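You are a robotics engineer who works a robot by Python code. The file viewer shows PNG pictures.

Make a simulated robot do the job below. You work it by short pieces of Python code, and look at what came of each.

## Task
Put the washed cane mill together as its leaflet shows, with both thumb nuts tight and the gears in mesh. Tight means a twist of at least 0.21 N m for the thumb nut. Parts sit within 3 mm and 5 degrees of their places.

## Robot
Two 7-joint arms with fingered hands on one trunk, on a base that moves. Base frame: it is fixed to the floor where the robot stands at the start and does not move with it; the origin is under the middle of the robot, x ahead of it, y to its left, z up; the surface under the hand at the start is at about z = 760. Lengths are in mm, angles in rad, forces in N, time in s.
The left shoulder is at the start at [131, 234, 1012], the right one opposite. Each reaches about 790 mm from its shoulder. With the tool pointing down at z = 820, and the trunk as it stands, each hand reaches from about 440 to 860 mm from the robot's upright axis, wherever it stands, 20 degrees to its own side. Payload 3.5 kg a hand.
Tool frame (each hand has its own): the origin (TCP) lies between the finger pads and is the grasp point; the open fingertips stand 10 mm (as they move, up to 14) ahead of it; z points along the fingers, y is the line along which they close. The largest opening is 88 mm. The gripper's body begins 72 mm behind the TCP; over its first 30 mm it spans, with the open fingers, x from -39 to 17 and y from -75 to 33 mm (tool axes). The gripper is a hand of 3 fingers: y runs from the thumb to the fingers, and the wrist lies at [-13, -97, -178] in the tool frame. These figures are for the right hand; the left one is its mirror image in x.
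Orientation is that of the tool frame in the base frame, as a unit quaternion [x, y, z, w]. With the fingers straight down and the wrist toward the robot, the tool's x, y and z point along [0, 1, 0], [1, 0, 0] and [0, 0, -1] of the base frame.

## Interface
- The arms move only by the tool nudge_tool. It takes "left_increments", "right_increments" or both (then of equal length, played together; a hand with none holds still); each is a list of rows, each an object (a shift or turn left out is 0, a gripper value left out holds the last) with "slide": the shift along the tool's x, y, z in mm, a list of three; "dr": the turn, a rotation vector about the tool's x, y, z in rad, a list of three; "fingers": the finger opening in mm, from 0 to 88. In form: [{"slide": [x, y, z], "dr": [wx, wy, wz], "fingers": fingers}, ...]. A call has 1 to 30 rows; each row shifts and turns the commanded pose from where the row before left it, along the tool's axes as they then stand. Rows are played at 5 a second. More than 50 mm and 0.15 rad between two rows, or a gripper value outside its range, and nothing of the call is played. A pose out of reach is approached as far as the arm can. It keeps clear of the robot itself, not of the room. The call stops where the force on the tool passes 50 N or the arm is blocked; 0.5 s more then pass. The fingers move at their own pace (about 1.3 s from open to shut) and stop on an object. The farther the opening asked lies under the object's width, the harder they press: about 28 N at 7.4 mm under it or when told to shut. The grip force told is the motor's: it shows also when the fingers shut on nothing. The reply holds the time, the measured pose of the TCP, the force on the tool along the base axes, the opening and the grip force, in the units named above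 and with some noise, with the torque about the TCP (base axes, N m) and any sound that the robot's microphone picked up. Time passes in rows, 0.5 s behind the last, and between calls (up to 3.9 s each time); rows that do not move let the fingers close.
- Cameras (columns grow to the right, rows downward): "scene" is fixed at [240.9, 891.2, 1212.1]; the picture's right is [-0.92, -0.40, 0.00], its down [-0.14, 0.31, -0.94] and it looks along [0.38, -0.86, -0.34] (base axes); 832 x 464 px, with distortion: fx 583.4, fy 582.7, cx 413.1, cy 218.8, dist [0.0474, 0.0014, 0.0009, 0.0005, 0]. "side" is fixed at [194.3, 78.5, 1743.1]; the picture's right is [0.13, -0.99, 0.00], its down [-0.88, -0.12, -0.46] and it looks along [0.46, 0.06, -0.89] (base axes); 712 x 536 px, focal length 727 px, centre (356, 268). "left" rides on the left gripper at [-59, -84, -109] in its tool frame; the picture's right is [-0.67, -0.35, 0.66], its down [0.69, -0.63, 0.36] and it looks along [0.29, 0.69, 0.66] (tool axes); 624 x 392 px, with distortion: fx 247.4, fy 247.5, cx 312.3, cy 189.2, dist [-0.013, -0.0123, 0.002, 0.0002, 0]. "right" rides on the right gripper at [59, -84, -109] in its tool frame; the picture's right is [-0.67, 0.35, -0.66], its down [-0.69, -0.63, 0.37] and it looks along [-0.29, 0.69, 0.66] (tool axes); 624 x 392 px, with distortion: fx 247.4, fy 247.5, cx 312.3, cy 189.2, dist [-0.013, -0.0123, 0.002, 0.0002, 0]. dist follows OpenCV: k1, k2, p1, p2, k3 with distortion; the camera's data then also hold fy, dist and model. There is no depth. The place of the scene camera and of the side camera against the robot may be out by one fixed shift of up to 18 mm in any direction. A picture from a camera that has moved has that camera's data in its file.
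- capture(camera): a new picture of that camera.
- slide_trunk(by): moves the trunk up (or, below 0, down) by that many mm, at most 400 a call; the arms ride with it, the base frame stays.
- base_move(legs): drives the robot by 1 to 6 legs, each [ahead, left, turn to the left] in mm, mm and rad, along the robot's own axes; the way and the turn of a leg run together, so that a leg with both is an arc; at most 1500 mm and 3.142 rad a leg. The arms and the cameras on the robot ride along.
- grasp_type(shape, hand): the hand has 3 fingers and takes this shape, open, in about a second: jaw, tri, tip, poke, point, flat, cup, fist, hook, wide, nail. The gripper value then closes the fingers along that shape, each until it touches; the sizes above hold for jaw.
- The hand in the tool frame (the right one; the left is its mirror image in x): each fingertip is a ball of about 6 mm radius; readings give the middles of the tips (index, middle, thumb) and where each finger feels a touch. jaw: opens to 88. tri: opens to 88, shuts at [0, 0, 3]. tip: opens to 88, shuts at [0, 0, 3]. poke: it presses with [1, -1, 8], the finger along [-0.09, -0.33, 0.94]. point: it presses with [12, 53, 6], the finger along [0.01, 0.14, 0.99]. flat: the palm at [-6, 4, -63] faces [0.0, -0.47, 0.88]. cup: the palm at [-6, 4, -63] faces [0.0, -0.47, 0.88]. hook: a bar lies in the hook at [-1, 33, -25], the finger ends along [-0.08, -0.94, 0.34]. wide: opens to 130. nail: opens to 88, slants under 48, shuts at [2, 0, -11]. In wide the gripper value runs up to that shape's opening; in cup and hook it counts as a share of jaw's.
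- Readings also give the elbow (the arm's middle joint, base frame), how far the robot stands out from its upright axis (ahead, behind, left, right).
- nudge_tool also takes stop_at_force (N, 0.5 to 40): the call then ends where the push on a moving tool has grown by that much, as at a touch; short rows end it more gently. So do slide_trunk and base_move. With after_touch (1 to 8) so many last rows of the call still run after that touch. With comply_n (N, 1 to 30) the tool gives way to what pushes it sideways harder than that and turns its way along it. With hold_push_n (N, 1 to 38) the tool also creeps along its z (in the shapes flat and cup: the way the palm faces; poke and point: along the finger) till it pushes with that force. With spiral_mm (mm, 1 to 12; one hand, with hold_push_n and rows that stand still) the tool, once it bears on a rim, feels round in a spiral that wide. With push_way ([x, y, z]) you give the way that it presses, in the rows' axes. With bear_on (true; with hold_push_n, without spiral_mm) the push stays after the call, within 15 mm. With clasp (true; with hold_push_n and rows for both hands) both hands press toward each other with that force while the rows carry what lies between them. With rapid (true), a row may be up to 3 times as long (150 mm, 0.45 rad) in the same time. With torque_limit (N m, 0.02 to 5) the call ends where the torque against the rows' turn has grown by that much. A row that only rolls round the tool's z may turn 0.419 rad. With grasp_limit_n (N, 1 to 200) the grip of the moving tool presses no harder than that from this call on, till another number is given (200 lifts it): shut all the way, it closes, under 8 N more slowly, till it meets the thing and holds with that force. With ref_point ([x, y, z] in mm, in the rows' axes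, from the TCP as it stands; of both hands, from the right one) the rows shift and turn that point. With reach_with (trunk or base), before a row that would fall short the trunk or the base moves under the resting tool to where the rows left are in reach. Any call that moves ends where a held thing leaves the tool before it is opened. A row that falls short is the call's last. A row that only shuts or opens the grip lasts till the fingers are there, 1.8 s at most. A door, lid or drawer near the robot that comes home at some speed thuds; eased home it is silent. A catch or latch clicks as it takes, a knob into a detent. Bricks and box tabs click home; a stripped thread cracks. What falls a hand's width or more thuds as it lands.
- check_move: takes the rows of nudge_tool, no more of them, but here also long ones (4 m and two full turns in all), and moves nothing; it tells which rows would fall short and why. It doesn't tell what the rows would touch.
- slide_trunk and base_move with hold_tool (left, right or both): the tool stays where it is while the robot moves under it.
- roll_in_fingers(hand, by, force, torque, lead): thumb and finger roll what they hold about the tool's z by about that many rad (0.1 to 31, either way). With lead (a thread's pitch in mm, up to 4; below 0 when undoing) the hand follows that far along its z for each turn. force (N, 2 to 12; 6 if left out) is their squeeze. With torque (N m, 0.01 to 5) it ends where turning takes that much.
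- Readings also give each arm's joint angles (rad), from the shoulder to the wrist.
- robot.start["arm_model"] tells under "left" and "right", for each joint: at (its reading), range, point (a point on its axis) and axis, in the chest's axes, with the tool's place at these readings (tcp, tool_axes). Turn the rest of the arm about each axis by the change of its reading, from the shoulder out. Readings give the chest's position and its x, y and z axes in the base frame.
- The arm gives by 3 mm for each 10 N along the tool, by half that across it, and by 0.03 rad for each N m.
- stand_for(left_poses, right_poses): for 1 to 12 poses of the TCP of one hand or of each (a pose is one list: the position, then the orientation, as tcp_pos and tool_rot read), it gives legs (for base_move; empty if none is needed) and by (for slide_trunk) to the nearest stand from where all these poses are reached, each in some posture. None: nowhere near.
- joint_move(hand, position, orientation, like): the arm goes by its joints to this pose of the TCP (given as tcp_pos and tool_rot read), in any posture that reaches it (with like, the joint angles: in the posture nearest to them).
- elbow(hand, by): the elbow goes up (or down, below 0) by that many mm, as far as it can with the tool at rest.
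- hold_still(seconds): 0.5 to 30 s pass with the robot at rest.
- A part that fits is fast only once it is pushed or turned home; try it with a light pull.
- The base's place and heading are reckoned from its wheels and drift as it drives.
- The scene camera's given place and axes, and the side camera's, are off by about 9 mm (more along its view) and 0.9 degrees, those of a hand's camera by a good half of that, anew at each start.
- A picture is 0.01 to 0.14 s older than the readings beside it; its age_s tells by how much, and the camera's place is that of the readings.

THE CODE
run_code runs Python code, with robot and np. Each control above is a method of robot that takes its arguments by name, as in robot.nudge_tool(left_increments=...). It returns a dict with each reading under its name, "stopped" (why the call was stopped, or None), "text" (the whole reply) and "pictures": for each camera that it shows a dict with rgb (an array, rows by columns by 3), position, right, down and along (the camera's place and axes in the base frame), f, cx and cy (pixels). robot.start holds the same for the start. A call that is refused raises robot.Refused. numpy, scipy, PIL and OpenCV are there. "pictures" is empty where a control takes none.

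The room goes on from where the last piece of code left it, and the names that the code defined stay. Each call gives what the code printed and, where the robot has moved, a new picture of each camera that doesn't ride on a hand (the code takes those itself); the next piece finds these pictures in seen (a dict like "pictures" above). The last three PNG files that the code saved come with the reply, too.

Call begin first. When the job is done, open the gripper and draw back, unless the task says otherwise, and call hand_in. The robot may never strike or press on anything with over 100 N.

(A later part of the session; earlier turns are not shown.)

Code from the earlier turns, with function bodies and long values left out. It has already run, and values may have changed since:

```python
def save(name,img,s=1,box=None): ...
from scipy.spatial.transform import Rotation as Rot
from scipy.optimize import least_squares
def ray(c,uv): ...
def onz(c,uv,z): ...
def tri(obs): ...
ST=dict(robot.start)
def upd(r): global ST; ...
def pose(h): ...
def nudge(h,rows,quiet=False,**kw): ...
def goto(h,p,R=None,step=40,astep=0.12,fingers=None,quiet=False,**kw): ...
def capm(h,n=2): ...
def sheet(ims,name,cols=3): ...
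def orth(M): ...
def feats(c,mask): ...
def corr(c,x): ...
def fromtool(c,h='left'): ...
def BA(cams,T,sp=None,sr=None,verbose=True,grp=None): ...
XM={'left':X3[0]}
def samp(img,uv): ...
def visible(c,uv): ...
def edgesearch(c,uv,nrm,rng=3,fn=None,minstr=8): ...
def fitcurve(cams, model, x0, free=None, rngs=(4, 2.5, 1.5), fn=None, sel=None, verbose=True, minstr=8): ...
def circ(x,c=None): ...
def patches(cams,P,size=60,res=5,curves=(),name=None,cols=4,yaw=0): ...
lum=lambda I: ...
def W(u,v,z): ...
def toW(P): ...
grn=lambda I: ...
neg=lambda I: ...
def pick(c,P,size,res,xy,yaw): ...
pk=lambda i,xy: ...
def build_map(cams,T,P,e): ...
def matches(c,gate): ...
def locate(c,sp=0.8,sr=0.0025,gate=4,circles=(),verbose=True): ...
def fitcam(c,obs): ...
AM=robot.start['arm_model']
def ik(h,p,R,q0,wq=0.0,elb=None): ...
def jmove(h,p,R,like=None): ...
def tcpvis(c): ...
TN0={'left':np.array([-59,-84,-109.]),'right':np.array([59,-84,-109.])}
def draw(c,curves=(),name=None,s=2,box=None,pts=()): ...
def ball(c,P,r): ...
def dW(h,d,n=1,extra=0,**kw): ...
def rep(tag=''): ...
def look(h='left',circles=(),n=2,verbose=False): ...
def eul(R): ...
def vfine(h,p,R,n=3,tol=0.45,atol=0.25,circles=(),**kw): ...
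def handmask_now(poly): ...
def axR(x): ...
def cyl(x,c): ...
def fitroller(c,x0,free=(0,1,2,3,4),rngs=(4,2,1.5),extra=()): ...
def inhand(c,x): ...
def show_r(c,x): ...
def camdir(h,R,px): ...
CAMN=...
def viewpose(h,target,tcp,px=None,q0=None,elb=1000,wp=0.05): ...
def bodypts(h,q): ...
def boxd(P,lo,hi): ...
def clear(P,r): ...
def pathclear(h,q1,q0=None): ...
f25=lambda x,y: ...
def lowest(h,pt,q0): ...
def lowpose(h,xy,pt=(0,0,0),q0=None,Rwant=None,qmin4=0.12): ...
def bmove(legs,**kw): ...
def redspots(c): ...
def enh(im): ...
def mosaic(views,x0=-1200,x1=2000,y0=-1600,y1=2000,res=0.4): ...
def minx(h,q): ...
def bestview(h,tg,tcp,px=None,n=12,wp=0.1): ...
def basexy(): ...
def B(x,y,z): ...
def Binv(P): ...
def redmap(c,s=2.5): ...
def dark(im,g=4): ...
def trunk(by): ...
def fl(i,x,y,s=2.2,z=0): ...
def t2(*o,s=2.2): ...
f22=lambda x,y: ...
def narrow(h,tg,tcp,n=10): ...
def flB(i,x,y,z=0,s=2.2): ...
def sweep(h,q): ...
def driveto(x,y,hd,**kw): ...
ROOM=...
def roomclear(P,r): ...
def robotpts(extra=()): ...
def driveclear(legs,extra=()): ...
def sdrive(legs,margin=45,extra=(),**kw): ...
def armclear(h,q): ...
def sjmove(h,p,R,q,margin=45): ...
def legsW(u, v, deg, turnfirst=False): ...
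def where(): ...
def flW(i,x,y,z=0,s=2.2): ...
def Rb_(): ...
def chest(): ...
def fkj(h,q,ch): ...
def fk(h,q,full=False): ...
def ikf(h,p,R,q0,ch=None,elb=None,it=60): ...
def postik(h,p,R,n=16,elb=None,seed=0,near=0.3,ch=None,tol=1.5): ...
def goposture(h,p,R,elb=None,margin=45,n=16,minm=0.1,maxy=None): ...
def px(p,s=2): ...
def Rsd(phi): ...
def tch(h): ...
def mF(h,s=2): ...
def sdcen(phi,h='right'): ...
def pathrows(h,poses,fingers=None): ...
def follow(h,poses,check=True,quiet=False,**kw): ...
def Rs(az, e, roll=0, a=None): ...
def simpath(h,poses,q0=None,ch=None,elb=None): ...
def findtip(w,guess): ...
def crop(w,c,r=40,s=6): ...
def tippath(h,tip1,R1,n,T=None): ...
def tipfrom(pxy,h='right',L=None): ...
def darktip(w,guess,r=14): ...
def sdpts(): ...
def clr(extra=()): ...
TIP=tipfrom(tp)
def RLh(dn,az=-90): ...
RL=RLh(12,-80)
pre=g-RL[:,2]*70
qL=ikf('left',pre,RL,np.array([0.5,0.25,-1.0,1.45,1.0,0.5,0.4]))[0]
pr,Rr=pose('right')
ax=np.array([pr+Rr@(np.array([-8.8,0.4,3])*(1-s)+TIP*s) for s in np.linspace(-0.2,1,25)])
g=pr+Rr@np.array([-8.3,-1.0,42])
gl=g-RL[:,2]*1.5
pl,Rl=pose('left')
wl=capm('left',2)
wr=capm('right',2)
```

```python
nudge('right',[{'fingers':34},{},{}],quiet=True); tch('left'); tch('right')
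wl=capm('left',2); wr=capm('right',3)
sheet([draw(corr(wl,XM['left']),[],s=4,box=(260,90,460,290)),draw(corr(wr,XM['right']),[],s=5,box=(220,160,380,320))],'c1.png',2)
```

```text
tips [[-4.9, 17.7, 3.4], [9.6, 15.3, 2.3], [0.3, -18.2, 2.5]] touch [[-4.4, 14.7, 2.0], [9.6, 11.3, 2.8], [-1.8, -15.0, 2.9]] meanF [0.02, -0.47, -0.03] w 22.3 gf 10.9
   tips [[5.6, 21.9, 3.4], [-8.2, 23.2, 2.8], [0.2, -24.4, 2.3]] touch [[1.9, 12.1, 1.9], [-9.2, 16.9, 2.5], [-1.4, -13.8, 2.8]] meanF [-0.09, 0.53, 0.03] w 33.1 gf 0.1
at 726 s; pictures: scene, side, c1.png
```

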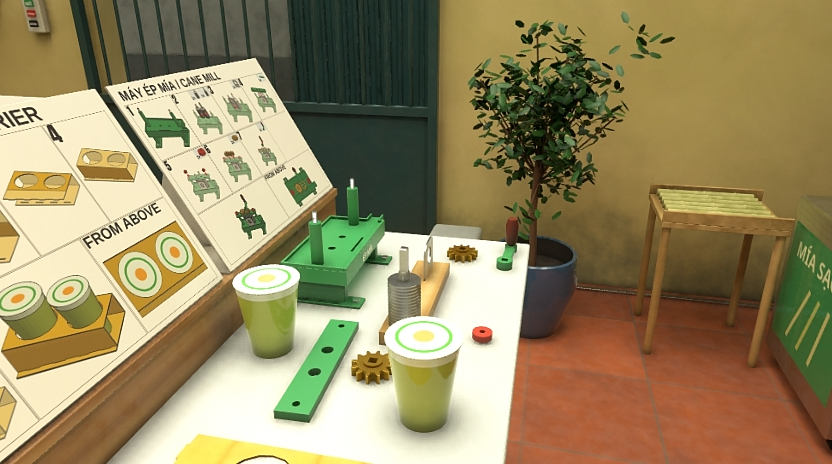

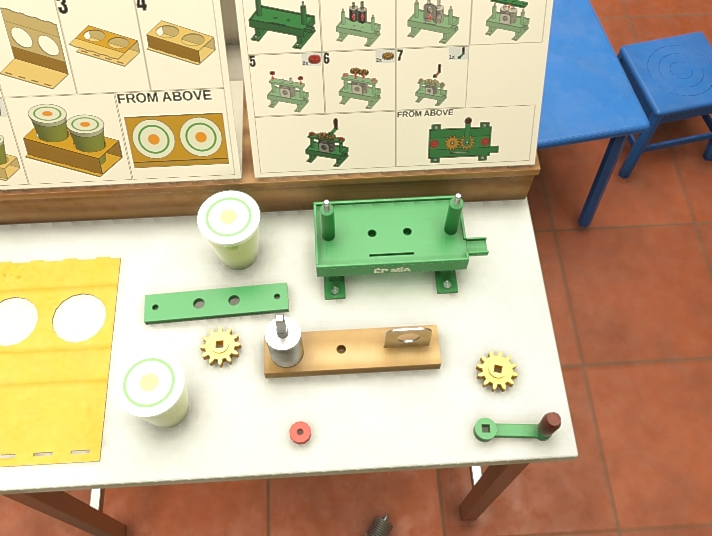

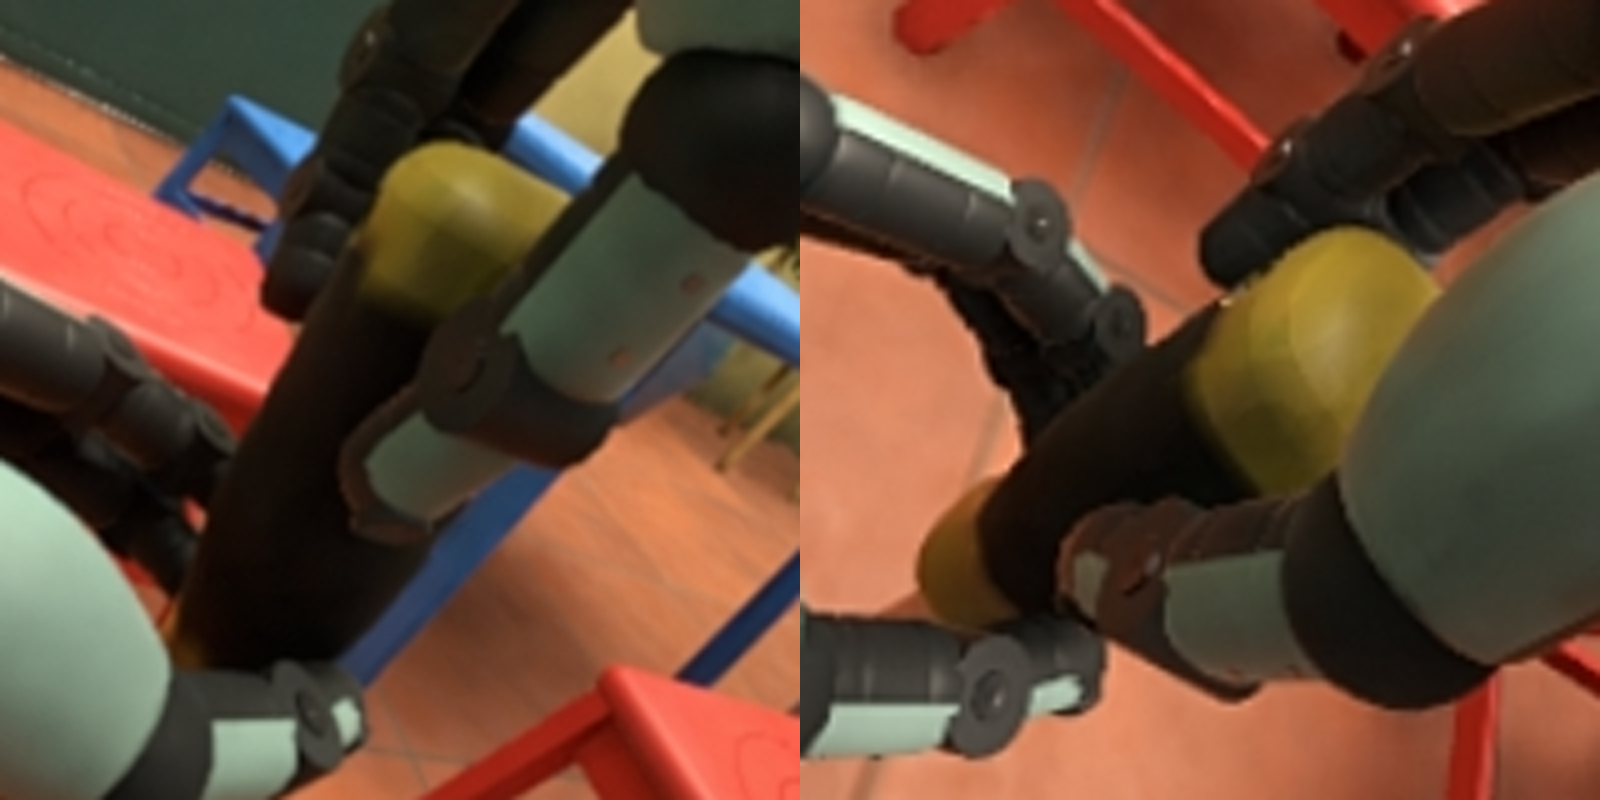

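```python
r=upd(robot.hold_still(seconds=2)); print(ST['left_mean force'],ST['right_mean force']); print([l for l in r['text'].split('\n') if 'touch' in l]); tch('left')
wr=capm('right',3); c=corr(wr,XM['right']); p,R=pose('right')
def sq(cx,cy,z,a,th,n=40,pw=3.0):
    t=np.linspace(0,2*np.pi,n); r=a/(np.abs(np.cos(t))**pw+np.abs(np.sin(t))**pw)**(1/pw)
    return np.array([p+R@np.array([cx+rr*np.cos(tt+np.radians(th)),cy+rr*np.sin(tt+np.radians(th)),z]) for rr,tt in zip(r,t)])
ims_=[draw(c,[sq(cx,1,-9,14.5,th),sq(cx,1.5,-22,13,th)],s=5,box=(250,170,370,290)) for cx,th in((-8,30),(-8,0),(-5,30))]
sheet(ims_,'c1.png',3)
```

```text
[-0.1, 0.06, -0.08] [0.0, -0.14, -0.07]
['left_touch: [[-5.3, 13.6, 2.1], [9.2, 11.7, 2.7], [-0.9, -15.3, 2.6]]']
   tips [[-4.9, 17.7, 3.4], [9.6, 15.3, 2.3], [0.3, -18.2, 2.5]] touch [[-5.3, 13.6, 2.1], [9.2, 11.7, 2.7], [-0.9, -15.3, 2.6]] meanF [-0.1, 0.06, -0.08] w 22.3 gf 11.0
at 728 s; pictures: scene, side, c1.png
```

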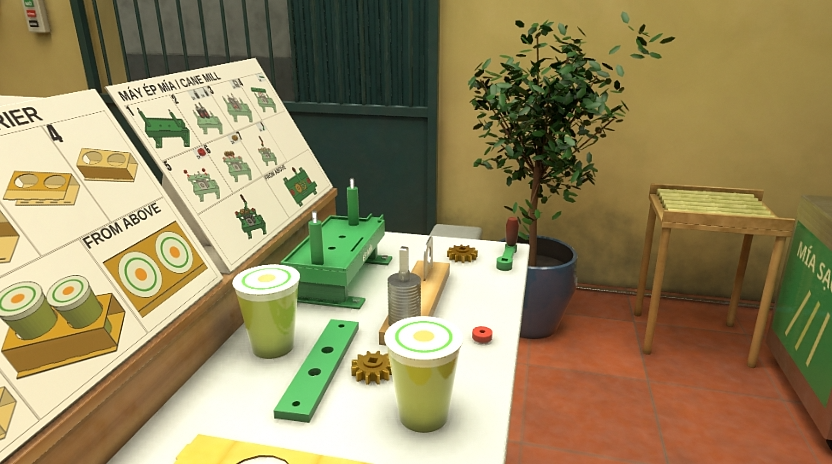

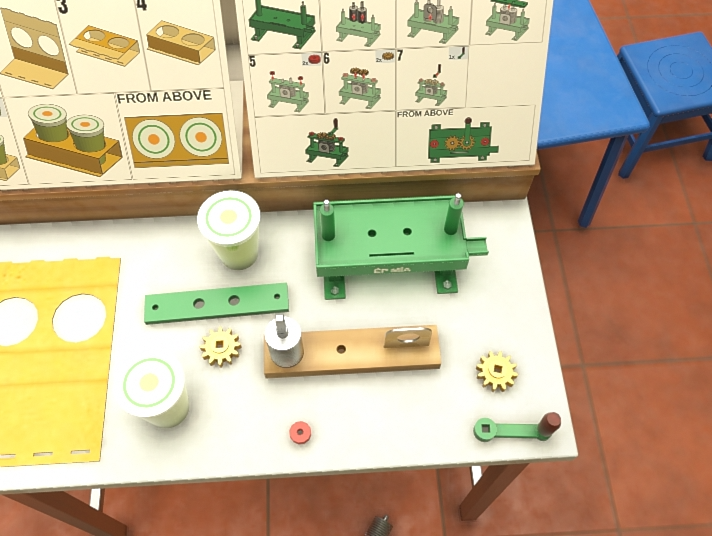

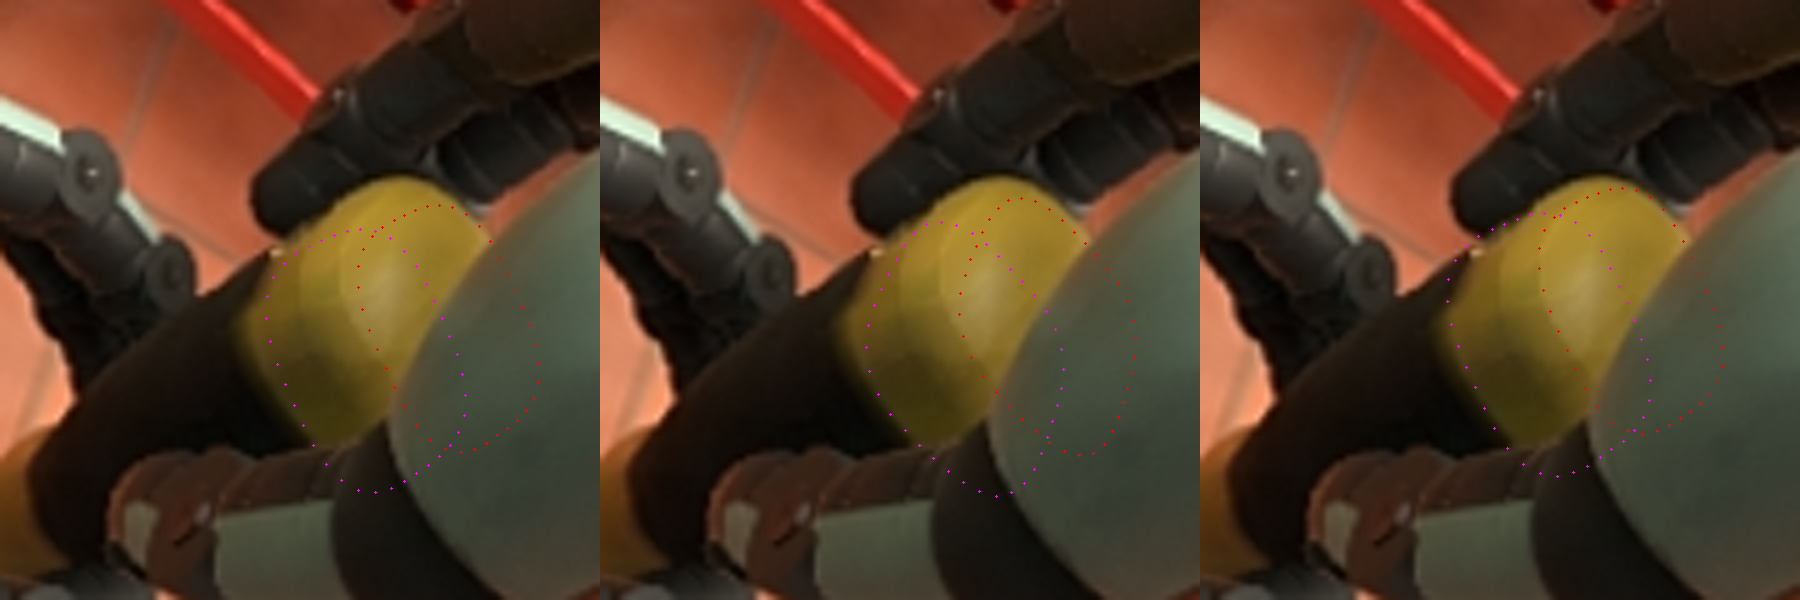

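```python
def feel(lim=3):
    nudge('right',[{'fingers':0},{},{},{}],grasp_limit_n=lim,quiet=True); tch('right'); print('   circle',sdcen(0),'leftF',ST['left_mean force'])
nudge('right',[{'fingers':38},{'slide':[-3.5,0,0]},{},{}],quiet=True)
feel(4)
wr=capm('right',3); c=corr(wr,XM['right']); p,R=pose('right')
ims_=[draw(c,[sq(cx,0.5,-6,14.5,th),sq(cx,0.5,-19,13.5,th)],s=5,box=(250,170,370,290)) for cx,th in((-2,15),(-2,0),(-2,-15))]
sheet(ims_,'c1.png',3)
```

```text
tips [[4.4, 17.6, 3.3], [-9.5, 19.4, 2.3], [-0.1, -21.0, 1.3]] touch [[4.0, 14.2, 3.3], [-7.7, 15.5, 2.2], [-0.8, -16.3, 1.4]] meanF [-0.22, 0.41, -0.03] w 27.5 gf 3.7
   circle [-5.1 -0.9 20.7] leftF [-0.12, -0.25, -0.03]
at 731 s; pictures: scene, side, c1.png
```

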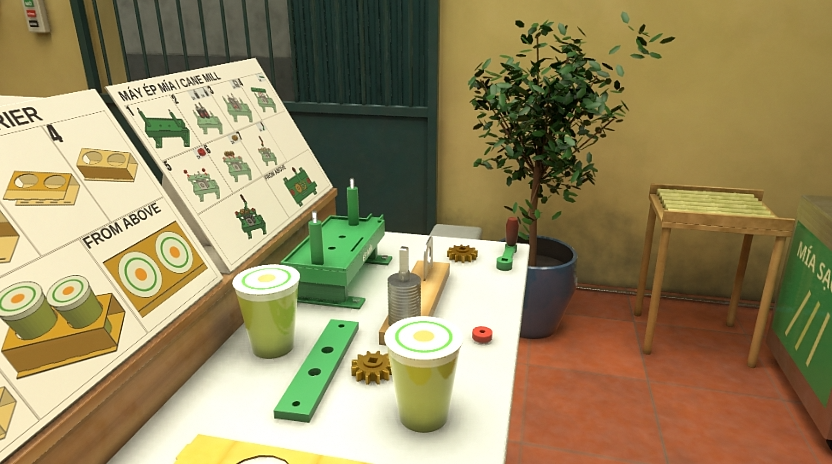

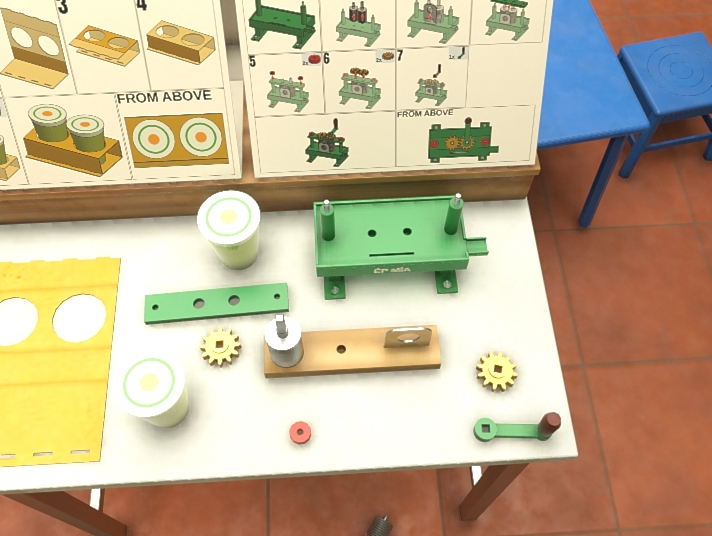

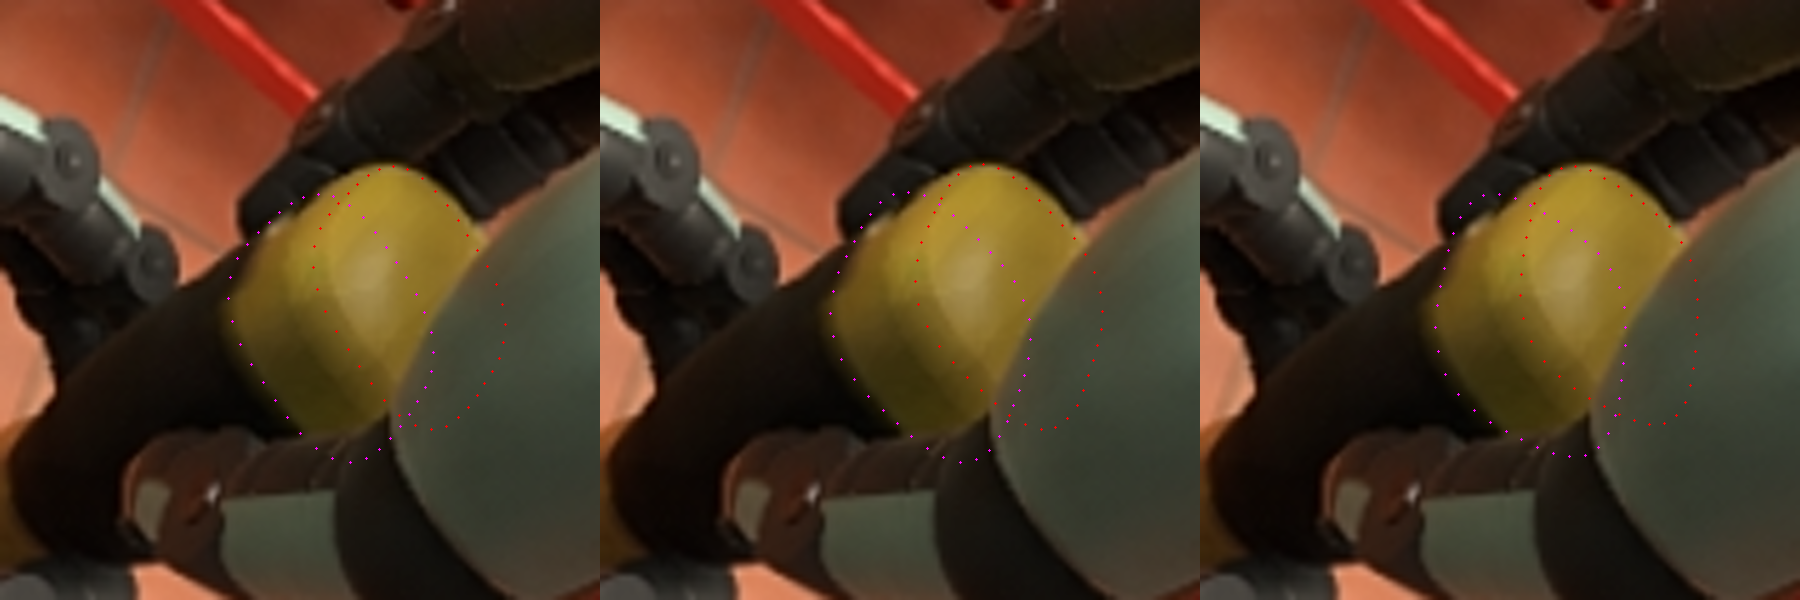

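```python
nudge('right',[{'fingers':38},{'slide':[-3.5,-0.7,0]},{},{}],quiet=True)
feel(4)
nudge('right',[{'fingers':34},{},{}],quiet=True)
nudge('right',[{'fingers':24},{},{},{},{}],grasp_limit_n=20,quiet=True); tch('right'); print(sdcen(0),ST['left_mean force'])
```

```text
tips [[5.0, 19.8, 4.1], [-9.5, 17.8, 3.3], [0.1, -23.5, 3.1]] touch [[4.1, 15.3, 3.4], [-7.9, 14.0, 2.4], [-0.7, -18.4, 2.9]] meanF [0.15, -0.21, 0.19] w 26.5 gf 2.7
   circle [ 0.6 -1.6 21.9] leftF [-0.11, 0.26, 0.23]
   tips [[4.4, 20.1, 3.3], [-9.7, 19.2, 3.4], [0.0, -19.5, 2.1]] touch [[3.9, 16.9, 2.9], [-8.6, 14.7, 2.9], [-0.9, -16.1, 2.5]] meanF [-0.1, 0.62, 0.05] w 27.0 gf 10.5
[-1.4  0.7 20.3] [0.02, -0.74, 0.05]
at 737 s; pictures: scene, side
```

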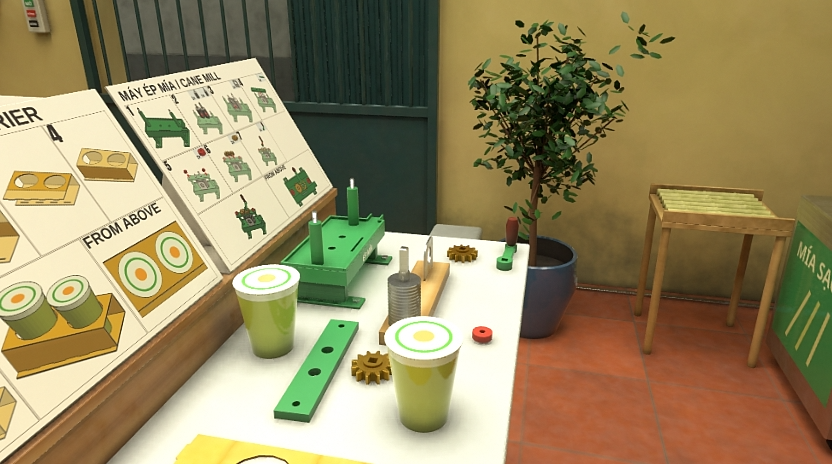

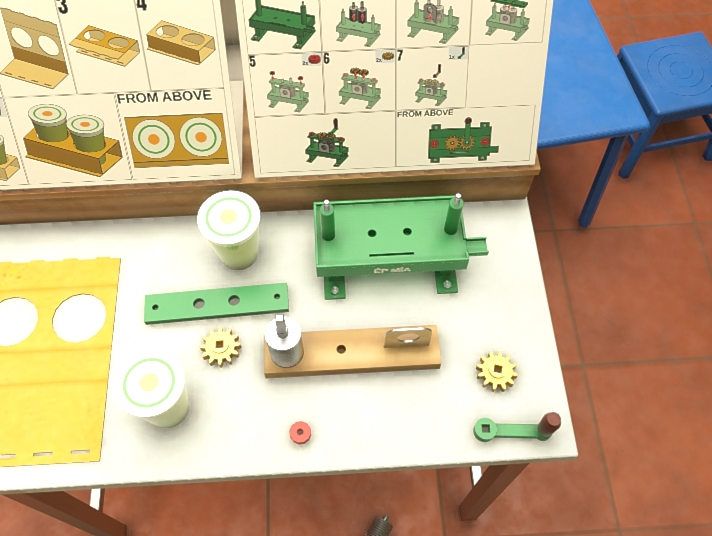

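```python
nudge('right',[{'fingers':33},{}],quiet=True)
nudge('right',[{'fingers':22.5},{},{},{},{},{}],grasp_limit_n=16,quiet=True); tch('right'); print(sdcen(0))
if ST['right_finger_force']>9:
    nudge('left',[{'fingers':30},{},{}],quiet=True); tch('right')
    nudge('left',[{'fingers':60},{},{},{'slide':[0,0,-20]},{'slide':[0,0,-30]},{'slide':[0,0,-20]}],quiet=True); print(mF('right',2)); tch('right'); print(sdcen(0),clr())
wl=capm('left',3); wr=capm('right',3); tp=darktip(wr,(204,284),r=14); print(tp,tipfrom(tp))
save('c1.png',wl['rgb'],2); draw(corr(wr,XM['right']),[[pose('right')[0]+pose('right')[1]@tipfrom(tp)]],'c2.png')
```

```text
tips [[5.1, 19.4, 2.7], [-9.8, 17.5, 2.9], [1.0, -19.5, 2.2]] touch [[3.1, 16.2, 2.6], [-9.2, 14.2, 3.1], [-1.0, -16.5, 1.8]] meanF [0.03, 0.62, 0.02] w 26.4 gf 14.2
[-0.   0.3 19.8]
   tips [[6.3, 17.9, 2.5], [-9.2, 17.7, 2.9], [-0.5, -21.4, 2.4]] touch [[4.4, 15.2, 2.2], [-8.0, 14.0, 3.0], [-0.8, -16.8, 1.5]] meanF [-0.22, 0.41, -0.03] w 26.0 gf 13.2
[-0.04 -0.08  0.11]
   tips [[6.2, 19.7, 3.4], [-9.2, 17.7, 2.9], [0.2, -19.9, 1.9]] touch [[4.8, 16.5, 3.5], [-8.3, 13.1, 3.3], [0.6, -17.7, 1.7]] meanF [-0.04, -0.08, 0.11] w 26.0 gf 13.7
[ 0.9  0.2 20.2] (55, 'scooter')
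[204.81 286.07] [ -8.7   -3.77 175.79]
at 746 s; pictures: scene, side, c1.png, c2.png
```

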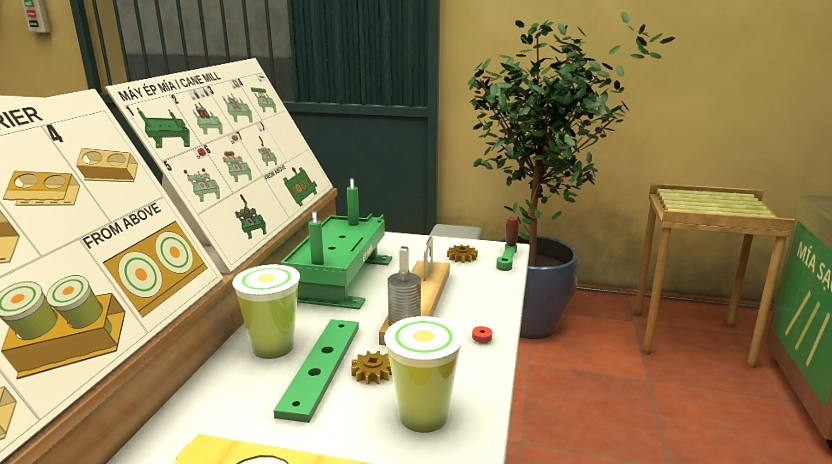

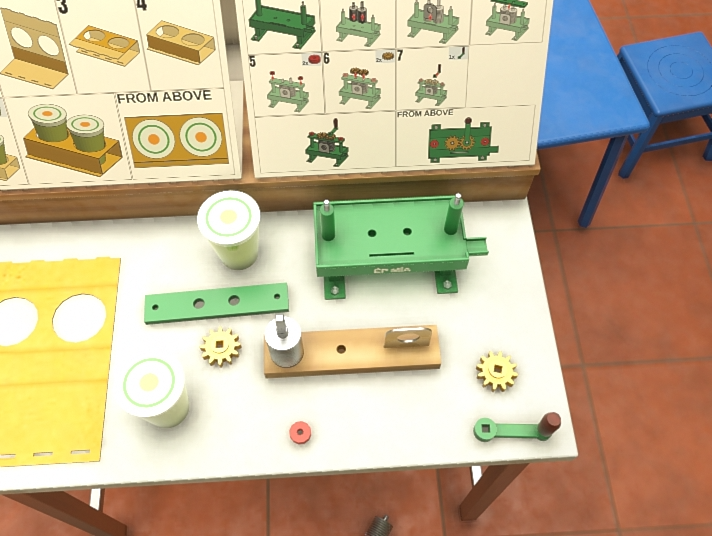

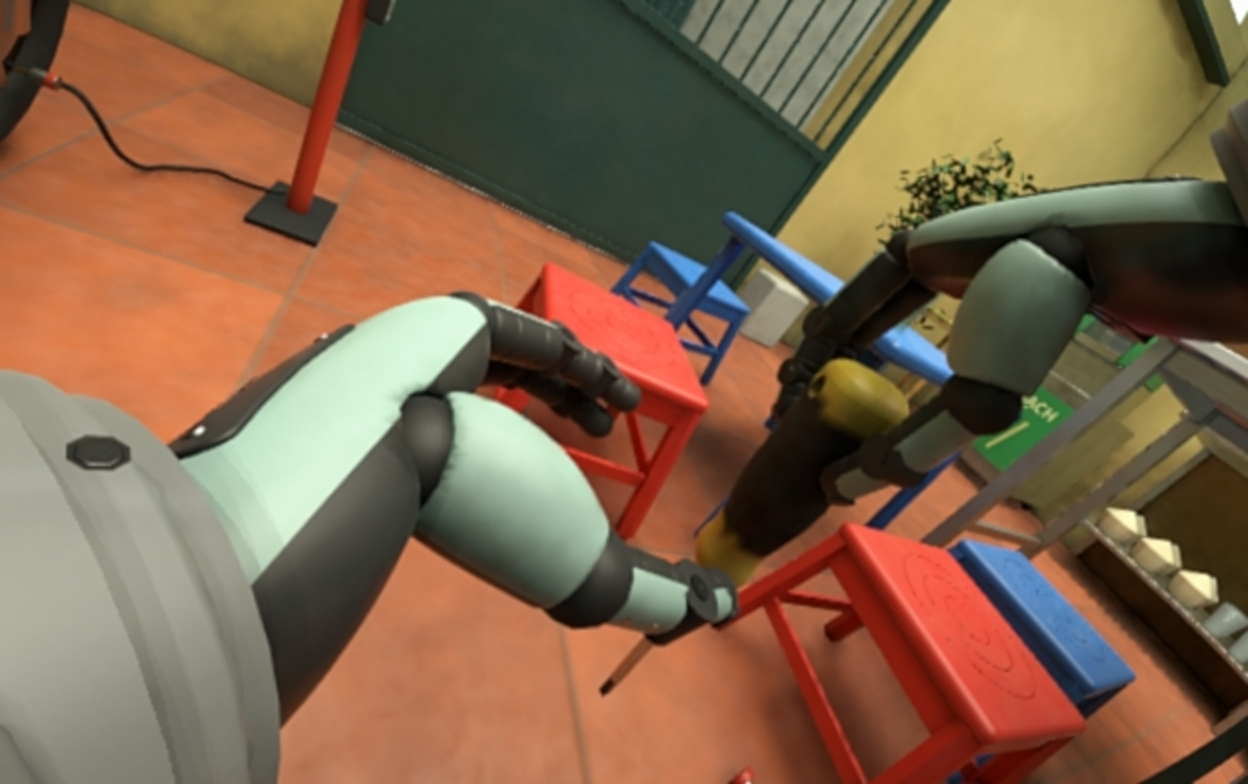

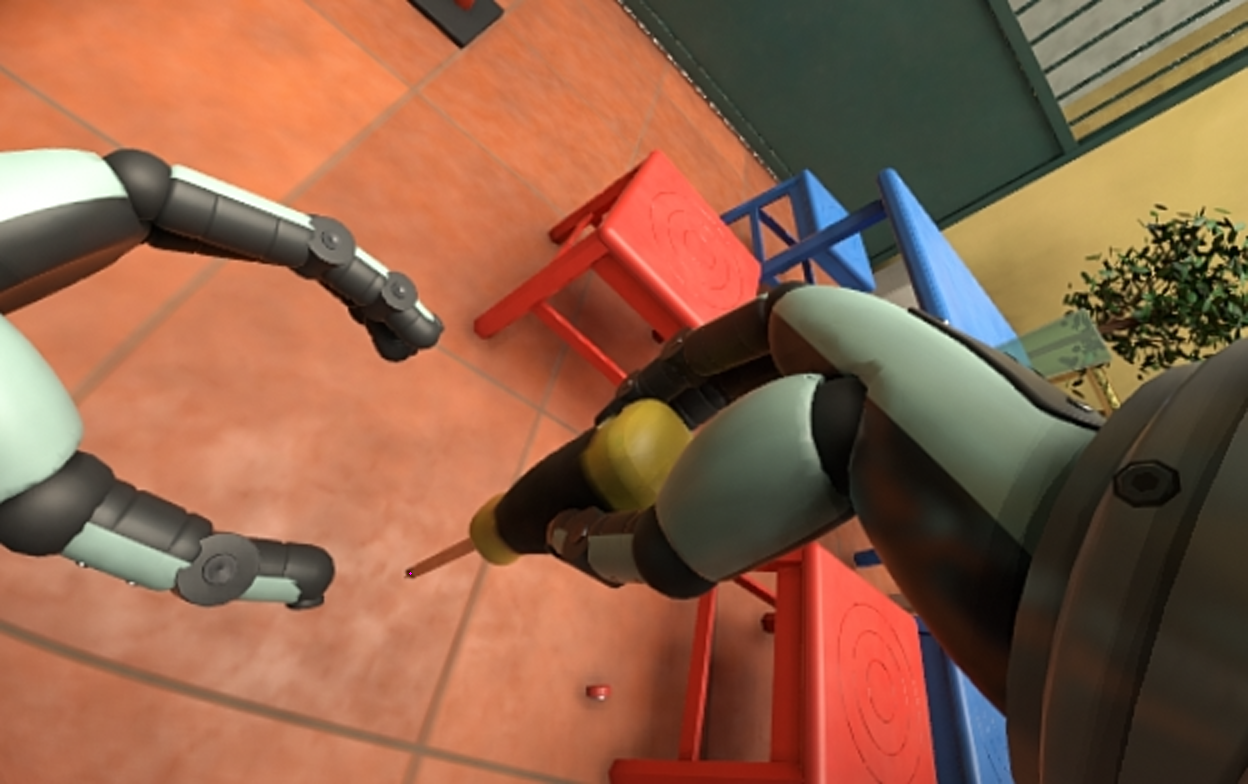

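```python
P,e=tri([(corr(wl,XM['left']),px((604,693))),(corr(wr,XM['right']),tp)]); p,R=pose('right'); print('tip tri',R.T@(P-p),np.linalg.norm(R.T@(P-p)),e)
TIP=tipfrom(tp)
N0=onz(corr(wr,XM['right']),px((598,692)),16); print('nut',toW(N0),Binv(N0))
print('shoulder',Binv(fk('right',np.array(ST['right_joint angles']),True)[2][1]))
for e_,zt in((90,0),(75,0),(60,0),(50,5),(40,3),(35,3),(32,3),(30,8),(28,8),(26,8)):
    row=''
    for yb in range(-260,-561,-40):
        R=Rs(-90,e_,0); best=9e9
        t=B(200,yb,zt)
        q,er,m,el=ikf('right',t-R@TIP,R,np.array([0.5,0.2,0,0.5,0.8,-0.3,0.8]),it=50)
        row+=' %4d:%s'%(yb,'%.2f'%q[3] if er<1 else ' -- ')
    print(e_,row)
```

```text
tip tri [ -9.62  -5.56 174.81] 175.16412551632632 [1.9, 1.9]
nut [1167.26  193.25   16.  ] [ 449.25 -496.06   16.  ]
shoulder [ 159.73 -240.67  864.71]
90  -260:1.09 -300:1.01 -340:0.89 -380:0.72 -420:0.38 -460: --  -500: --  -540: -- 
75  -260:1.29 -300:1.27 -340:1.22 -380:1.15 -420:1.05 -460:0.92 -500:0.73 -540:0.36
60  -260:1.20 -300:1.22 -340:1.23 -380:1.21 -420:1.17 -460:1.10 -500:1.01 -540:0.88
50  -260:0.99 -300:1.06 -340:1.10 -380:1.12 -420:1.11 -460:1.08 -500:1.02 -540:0.94
40  -260:0.25 -300:0.59 -340:0.71 -380:0.79 -420:0.82 -460:0.82 -500:0.79 -540:0.73
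35  -260: --  -300: --  -340: --  -380:0.42 -420:0.53 -460:0.57 -500:0.56 -540:0.49
32  -260: --  -300: --  -340: --  -380: --  -420: --  -460: --  -500: --  -540: -- 
30  -260: --  -300: --  -340: --  -380: --  -420: --  -460: --  -500: --  -540: -- 
28  -260: --  -300: --  -340: --  -380: --  -420: --  -460: --  -500: --  -540: -- 
26  -260: --  -300: --  -340: --  -380: --  -420: --  -460: --  -500: --  -540: --
at 746 s; pictures: none, as the robot has not moved
```

```python
def safefollow(h,poses,margin=25,chunk=3,extra=sdpts,**kw):
    for i in range(0,len(poses),chunk):
        r=follow(h,poses[i:i+chunk],quiet=True,**kw)
        if r is None: return None
        c_=min((round(roomclear(P,rr)[0]),roomclear(P,rr)[1]) for P,rr in bodypts(h,np.array(ST[h+'_joint angles'])))
        if r['stopped'] or c_[0]<margin: print('HALT',r['stopped'],c_); break
    print(h,'t',ST['time_s'],'B',Binv(pose(h)[0]).round(0),'elbow',Binv(ST[h+'_elbow']).round(0),'q',ST[h+'_joint angles'],c_,'w',ST[h+'_grip_width'],'gf',ST[h+'_finger_force']); return r
pl,Rl=pose('left'); follow('left',[(B(420,20,400),Rl)]); print(clr(),Binv(ST['left_elbow']))
sdrive([[150,0,0]],margin=25,extra=sdpts()); where()
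ps=tippath('right',B(330,-290,150),Rs(-90,85,0),14)
s=simpath('right',ps); print([round(t[0],1) for t in s],s[-1][3],Binv(s[-1][4]))
```

```text
left t=747.0 p [2270.1  619.5  419.5] yaw/pitch/roll [-69.84  -0.02 -77.8 ] F [0.1 0.  0.3] T [0.   0.01 0.04] w 60.4 gf 0.1 STOP: stopped in row 2 (left hand): the arm was blocked (forearm on something outside); the commanded pose is now the measured one
(36, 'scooter') [145.24 315.79 571.8 ]
clearance (36, 'scooter', 0, array([144., 312., 570.]))
base [2287.3, 884.1, -1.384] stop None [472.0, 252.0, 387.0, 362.0]
base uv [1663.  490.] hd -89.6
[np.float64(0.0), np.float64(0.0), np.float64(0.0), np.float64(0.0), np.float64(0.0), np.float64(0.0), np.float64(0.0), np.float64(0.0), np.float64(0.0), np.float64(0.0), np.float64(0.0), np.float64(0.0), np.float64(0.0), np.float64(0.0)] [ 0.7   1.26 -1.24  1.77  1.79 -0.44 -1.23] [ 250.05 -501.33  736.82]
at 748 s; hardest press of base, trunk or arm so far: 32 N; pictures: scene, side
```

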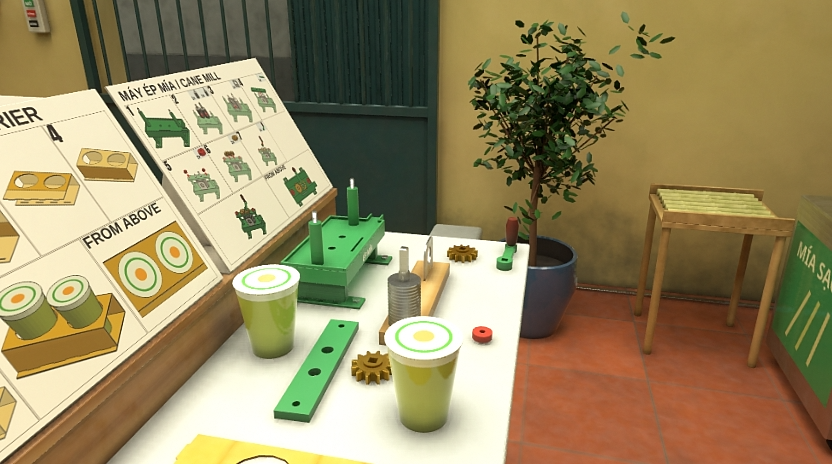

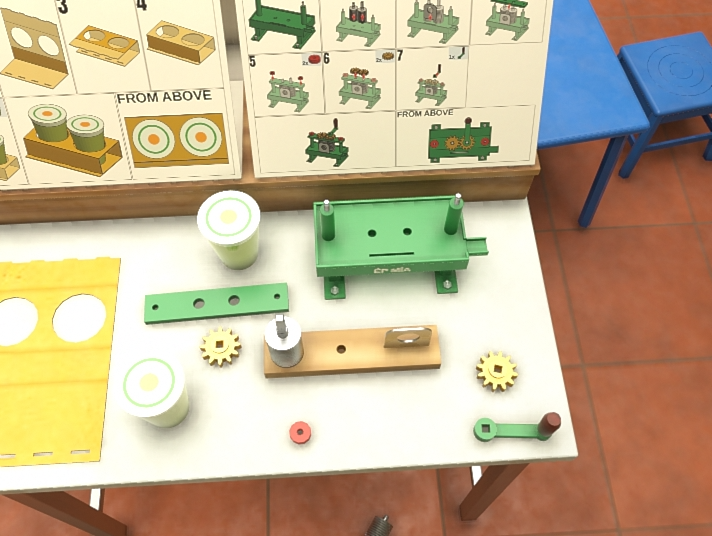

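```python
ROOM['scooter']=((2025,-700,0),(2500,1000,870))
def viewpose2(h,target,tcp,ymax=255,px_=(440,170),n=10,wp=0.05,seed=0):
    s=1 if h=='left' else -1; lo,hi=np.array(AM[h]['range']).T; d0=ray(CAMN[h],px_); rs=np.random.RandomState(seed); out=[]; qc=np.array(ST[h+'_joint angles'])
    for k in range(n):
        q0=qc if k==0 else np.r_[0.6,0.0,rs.uniform(-1.5,0.5),1.0,rs.uniform(-2.5,2.5),rs.uniform(-1.5,1.5),rs.uniform(-2.5,2.5)]
        def f(q):
            p,R,ps=fk(h,q,True); d=np.array(target)-(p+R@TN0[h]); d/=np.linalg.norm(d); m=np.minimum(q-lo,hi-q)
            return np.r_[(R@d0-d)*30,(p-tcp)*wp,np.maximum(0,0.3-m)*10,0.3*(q-qc),max(0,s*Binv(ps[3])[1]-ymax)*0.3]
        r=least_squares(f,np.clip(q0,lo+.02,hi-.02),bounds=(lo,hi),max_nfev=40); out.append((r.cost,r.x))
    out.sort(key=lambda t:t[0]); q=out[0][1]; p,R,ps=fk(h,q,True); return p,orth(R),q,ps
pv,Rv,qv,pss=viewpose2('left',B(230,-460,20),B(480,-20,330),ymax=240)
print(qv,Binv(pv),Binv(pss[3]),ST['left_joint angles'])
q0=np.array(ST['left_joint angles'])
print([round(Binv(fk('left',q0+(qv-q0)*t,True)[2][3])[1]) for t in np.linspace(0,1,8)],[Binv(fk('left',q0+(qv-q0)*t)[0]).round(0) for t in np.linspace(0,1,5)],Binv(pose('right')[0]))
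```

```text
[ 1.06  0.23 -0.68  0.77  1.79 -1.24  0.04] [479.45 -20.16 330.31] [344.49 240.01 612.91] [0.4, 0.351, -0.899, 1.569, 1.016, 0.375, 0.38]
[315, 306, 296, 286, 275, 264, 252, 240] [array([409., -65., 424.]), array([433., -72., 354.]), array([452., -61., 314.]), array([467., -42., 307.]), array([479., -20., 330.])] [ 422.67 -149.6   453.8 ]
at 748 s; hardest press of base, trunk or arm so far: 32 N; pictures: none, as the robot has not moved
```

```python
def ikel(h,p,R,q0,ymax=300,wq=0.15,mm=0.25):
    s=1 if h=='left' else -1; lo,hi=np.array(AM[h]['range']).T
    def f(q):
        a,b,ps=fk(h,q,True); m=np.minimum(q-lo,hi-q)
        return np.r_[(a-p)*3,600*Rot.from_matrix(orth(R@b.T)).as_rotvec(),np.maximum(0,mm-m)*10,wq*(q-q0),max(0,s*Binv(ps[3])[1]-ymax)*0.05]
    q=least_squares(f,np.clip(q0,lo+.02,hi-.02),bounds=(lo,hi),max_nfev=60).x; a,b,ps=fk(h,q,True)
    return q,round(float(np.linalg.norm(a-p)),1),Binv(ps[3]).round(0)
def handgap(qL=None,qR=None,sd=True):
    qL=np.array(ST['left_joint angles']) if qL is None else qL; qR=np.array(ST['right_joint angles']) if qR is None else qR
    A=bodypts('left',qL); Bp=bodypts('right',qR)
    if sd:
        p,R=fk('right',qR); Bp=Bp+[(p+R@TIP*s,r) for s,r in((1,4),(.8,4),(.6,4),(.4,15),(.2,15))]
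    return min(np.linalg.norm(a-b)-ra-rb for a,ra in A for b,rb in Bp)
print([round(handgap(q0+(qv-q0)*t)) for t in np.linspace(0,1,9)])
qR0=np.array(ST['right_joint angles']); print(qR0)
for tipB,e_ in(((300,-330,100),80),((300,-400,60),60),((298,-495,25),50),((200,-330,0),88),((200,-380,0),60),((120,-440,5),34),((120,-440,100),14),((120,-440,200),-5)):
    R=Rs(-90,e_,0); out=[]
    for qi in([0.5,0.1,-0.3,1.0,0.3,-0.3,-0.8],[0.5,0.1,-0.3,1.0,1.8,-0.4,-2.2],[0.5,0.1,-0.3,1.0,-1.2,0.4,0.6],[0.5,0.1,-0.3,1.0,-1.3,-0.4,0.6]):
        out.append(ikel('right',B(*tipB)-R@TIP,R,np.array(qi),ymax=280))
    print(tipB,e_); [print('    ',*o) for o in out[:3]]
```

```text
[46, 54, 60, 76, 84, 96, 108, 112, 115]
[ 0.18  0.23 -0.45  2.29  0.09 -1.64  1.2 ]
(300, -330, 100) 80
     [ 0.15  0.11  0.35  1.6   1.23 -1.78 -1.41] 0.0 [  73. -280.  577.]
     [ 0.15  0.11  0.35  1.6   1.23 -1.78 -1.41] 0.0 [  73. -280.  577.]
     [ 0.11  0.26  0.19  1.6  -2.82  1.64  0.81] 0.0 [  67. -320.  588.]
(300, -400, 60) 60
     [ 0.18  0.13  0.14  1.42  0.7  -1.35 -1.34] 0.0 [  84. -280.  574.]
     [ 0.18  0.13  0.14  1.42  0.7  -1.35 -1.34] 0.0 [  84. -280.  574.]
     [ 0.23  0.54 -0.37  1.42 -2.86  1.12  1.56] 0.0 [ 113. -380.  600.]
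(298, -495, 25) 50
     [ 0.33  0.13  0.3   1.04  0.43 -1.05 -1.53] 0.0 [ 131. -280.  565.]
     [ 0.33  0.13  0.3   1.04  0.43 -1.05 -1.53] 0.0 [ 131. -280.  565.]
     [ 0.36  0.53 -0.44  1.04 -2.86  0.88  1.62] 0.0 [ 152. -371.  591.]
(200, -330, 0) 88
     [ 0.14  0.3   0.2   0.99  1.51 -1.34 -2.01] 0.1 [  78. -332.  588.]
     [ 0.23  0.09  0.65  1.    1.22 -1.59 -2.07] 0.0 [  93. -281.  571.]
     [ 0.17  0.2   0.41  1.   -2.61  1.46  0.27] 0.1 [  82. -307.  579.]
(200, -380, 0) 60
     [ 0.07  0.14 -0.    1.2   0.61 -0.93 -1.48] 0.0 [  50. -280.  585.]
     [ 0.07  0.14 -0.    1.2   0.61 -0.93 -1.48] 0.0 [  50. -280.  585.]
     [ 0.12  0.41 -0.42  1.21 -2.86  0.78  1.6 ] 0.0 [  73. -345.  594.]
(120, -440, 5) 34
     [ 0.29  0.13 -0.61  0.57 -0.32 -0.7  -0.19] 0.0 [ 110. -257.  566.]
     [ 0.71 -0.23  2.33  0.57 -1.52  0.22 -2.19] 0.0 [ 184. -174.  567.]
     [ 0.25  0.04 -0.24  0.57 -0.58 -0.62 -0.38] 0.0 [ 100. -238.  567.]
(120, -440, 100) 14
     [ 0.47 -0.09 -0.77  0.2  -0.33 -1.09  0.27] 0.9 [ 153. -180.  566.]
     [ 0.74 -0.28  2.57  0.46 -1.15  0.78 -3.  ] 3.7 [ 182. -153.  572.]
     [ 0.52 -0.06 -1.36  0.2   0.25 -1.12  0.35] 0.9 [ 154. -181.  565.]
(120, -440, 200) -5
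     [ 0.45 -0.24  0.24  0.19 -1.25 -1.39  0.35] 12.0 [ 155. -162.  570.]
     [ 0.81 -0.4   2.57  0.62 -1.15  1.06 -3.  ] 16.3 [ 192. -119.  585.]
     [ 0.49 -0.14 -0.91  0.19 -0.06 -1.51  0.45] 12.0 [ 154. -162.  570.]
at 748 s; hardest press of base, trunk or arm so far: 32 N; pictures: none, as the robot has not moved
```

```python
jmove('left',pv,Rv,qv); print(ST['stands out'],clr())
def jpath(h,poses,ymax=285,margin=35,qend=None,go=True):
    q=np.array(ST[h+'_joint angles']); qs=[]; qa=q.copy()
    for k,(p,R) in enumerate(poses):
        qi=q if qend is None else q+(np.array(qend)-q)/(len(poses)-k)
        q2,er,el=ikel(h,np.array(p,float),R,qi,ymax=ymax)
        cl=min(roomclear(P,r) for t in np.linspace(0,1,5) for P,r in bodypts(h,q+(q2-q)*t))
        gp=handgap(**{'qR' if h=='right' else 'qL':q2})
        print('  wp',k,q2,er,el,round(cl[0]),cl[1],'gap',round(gp))
        if er>1.5 or cl[0]<margin or gp<15: print('REJECT'); return None
        qs.append(q2); q=q2
    if go:
        for (p,R),q in zip(poses,qs):
            r=upd(robot.joint_move(hand=h,position=[float(x) for x in p],orientation=[float(x) for x in Rot.from_matrix(R).as_quat()],like=[float(x) for x in q]))
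            if r['stopped']: print('STOP',r['stopped']); return None
        print(h,'t',ST['time_s'],'B',Binv(pose(h)[0]).round(0),'elbow',Binv(ST[h+'_elbow']).round(0),'q',ST[h+'_joint angles'],'w',ST[h+'_grip_width'],'gf',ST[h+'_finger_force'])
    return qs
Rb=basexy()[1]; pr,Rr=pose('right')
ps=tippath('right',B(330,-300,120),Rs(-90,85,0),4)
qs=jpath('right',ps,qend=[0.15,0.11,0.35,1.6,1.23,-1.78,-1.41],go=False)
```

```text
left t=750.4 p [2357.   408.7  329.4] yaw/pitch/roll [-129.6    19.92  -49.81] F [ 0.  -0.4  0.4] T [-0.04  0.   -0.02] w 60.6 gf 0.1  
   q [1.054, 0.246, -0.686, 0.81, 1.785, -1.232, 0.061] elbow [2593.2, 592.4, 607.7]
[612.0, 251.0, 320.0, 362.0] (49, 'scooter')
  wp 0 [ 0.02  0.17 -0.17  2.21  0.42 -1.23  0.32] 0.0 [  37. -285.  593.] 81 bench gap 124
  wp 1 [ 0.02  0.15  0.06  2.06  0.93 -1.28 -0.43] 0.0 [  35. -285.  593.] 86 bench gap 130
  wp 2 [ 0.1   0.14  0.23  1.84  1.27 -1.58 -0.93] 0.0 [  59. -285.  584.] 86 bench gap 163
  wp 3 [ 0.22  0.13  0.36  1.61  1.36 -1.9  -1.3 ] 0.0 [  94. -285.  573.] 87 bench gap 219
at 750 s; hardest press of base, trunk or arm so far: 32 N; pictures: scene, side
```

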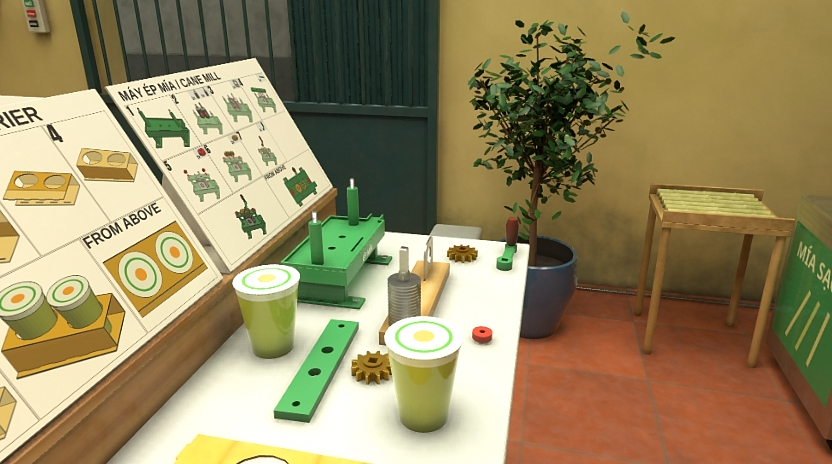

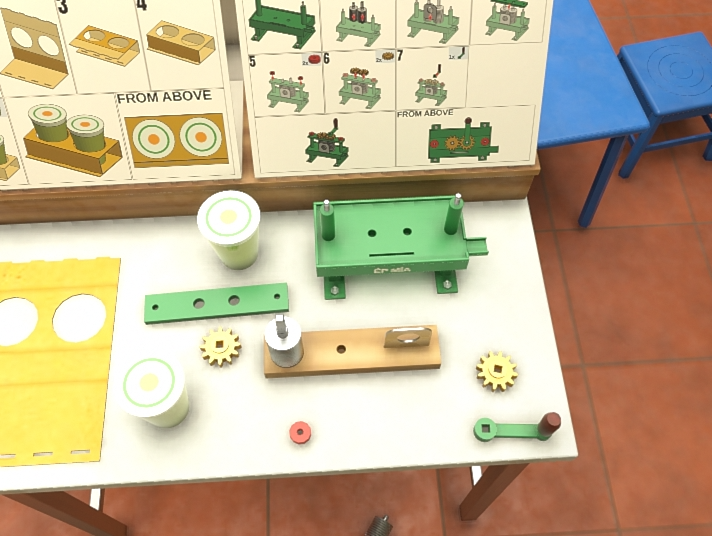

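```python
qs=jpath('right',ps,qend=[0.15,0.11,0.35,1.6,1.23,-1.78,-1.41]); tch('right')
if qs: qs=jpath('right',tippath('right',B(320,-430,70),Rs(-90,55,0),3),qend=[0.25,0.13,0.2,1.3,0.55,-1.25,-1.4]); tch('right')
wl=capm('left',3); wr=capm('right',3)
save('c1.png',wl['rgb'],2); save('c2.png',wr['rgb'],2)
```

```text
wp 0 [ 0.02  0.17 -0.17  2.21  0.42 -1.23  0.32] 0.0 [  37. -285.  593.] 81 bench gap 124
  wp 1 [ 0.02  0.15  0.06  2.06  0.93 -1.28 -0.43] 0.0 [  35. -285.  593.] 86 bench gap 130
  wp 2 [ 0.1   0.14  0.23  1.84  1.27 -1.58 -0.93] 0.0 [  59. -285.  584.] 86 bench gap 163
  wp 3 [ 0.22  0.13  0.36  1.61  1.36 -1.9  -1.3 ] 0.0 [  94. -285.  573.] 87 bench gap 219
right t 755.0 B [ 330. -285.  295.] elbow [  86. -300.  574.] q [0.188, 0.188, 0.302, 1.621, 1.403, -1.852, -1.286] w 24.5 gf 9.6
   tips [[4.9, 19.2, 3.6], [-9.1, 18.9, 3.1], [0.5, -20.4, 2.9]] touch [[3.6, 16.0, 3.8], [-8.0, 15.2, 2.9], [-0.7, -16.1, 3.5]] meanF [-0.04, -0.08, 0.11] w 24.5 gf 9.6
  wp 0 [ 0.2   0.14  0.28  1.6   1.13 -1.74 -1.32] 0.0 [  89. -285.  572.] 75 bench gap 226
  wp 1 [ 0.21  0.12  0.23  1.53  0.86 -1.57 -1.33] 0.0 [  91. -278.  571.] 88 bench gap 237
  wp 2 [ 0.24  0.1   0.19  1.4   0.58 -1.37 -1.33] 0.0 [ 101. -271.  568.] 94 bench gap 237
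right t 758.5 B [ 320. -329.  215.] elbow [  97. -276.  574.] q [0.229, 0.134, 0.155, 1.407, 0.609, -1.363, -1.297] w 24.7 gf 8.7
   tips [[4.9, 19.2, 3.6], [-9.5, 17.7, 2.9], [0.8, -19.6, 2.7]] touch [[3.2, 16.2, 4.6], [-7.3, 15.6, 3.1], [0.4, -15.2, 1.9]] meanF [-0.04, -0.08, 0.11] w 24.7 gf 8.7
at 758 s; hardest press of base, trunk or arm so far: 32 N; pictures: scene, side, c1.png, c2.png
```

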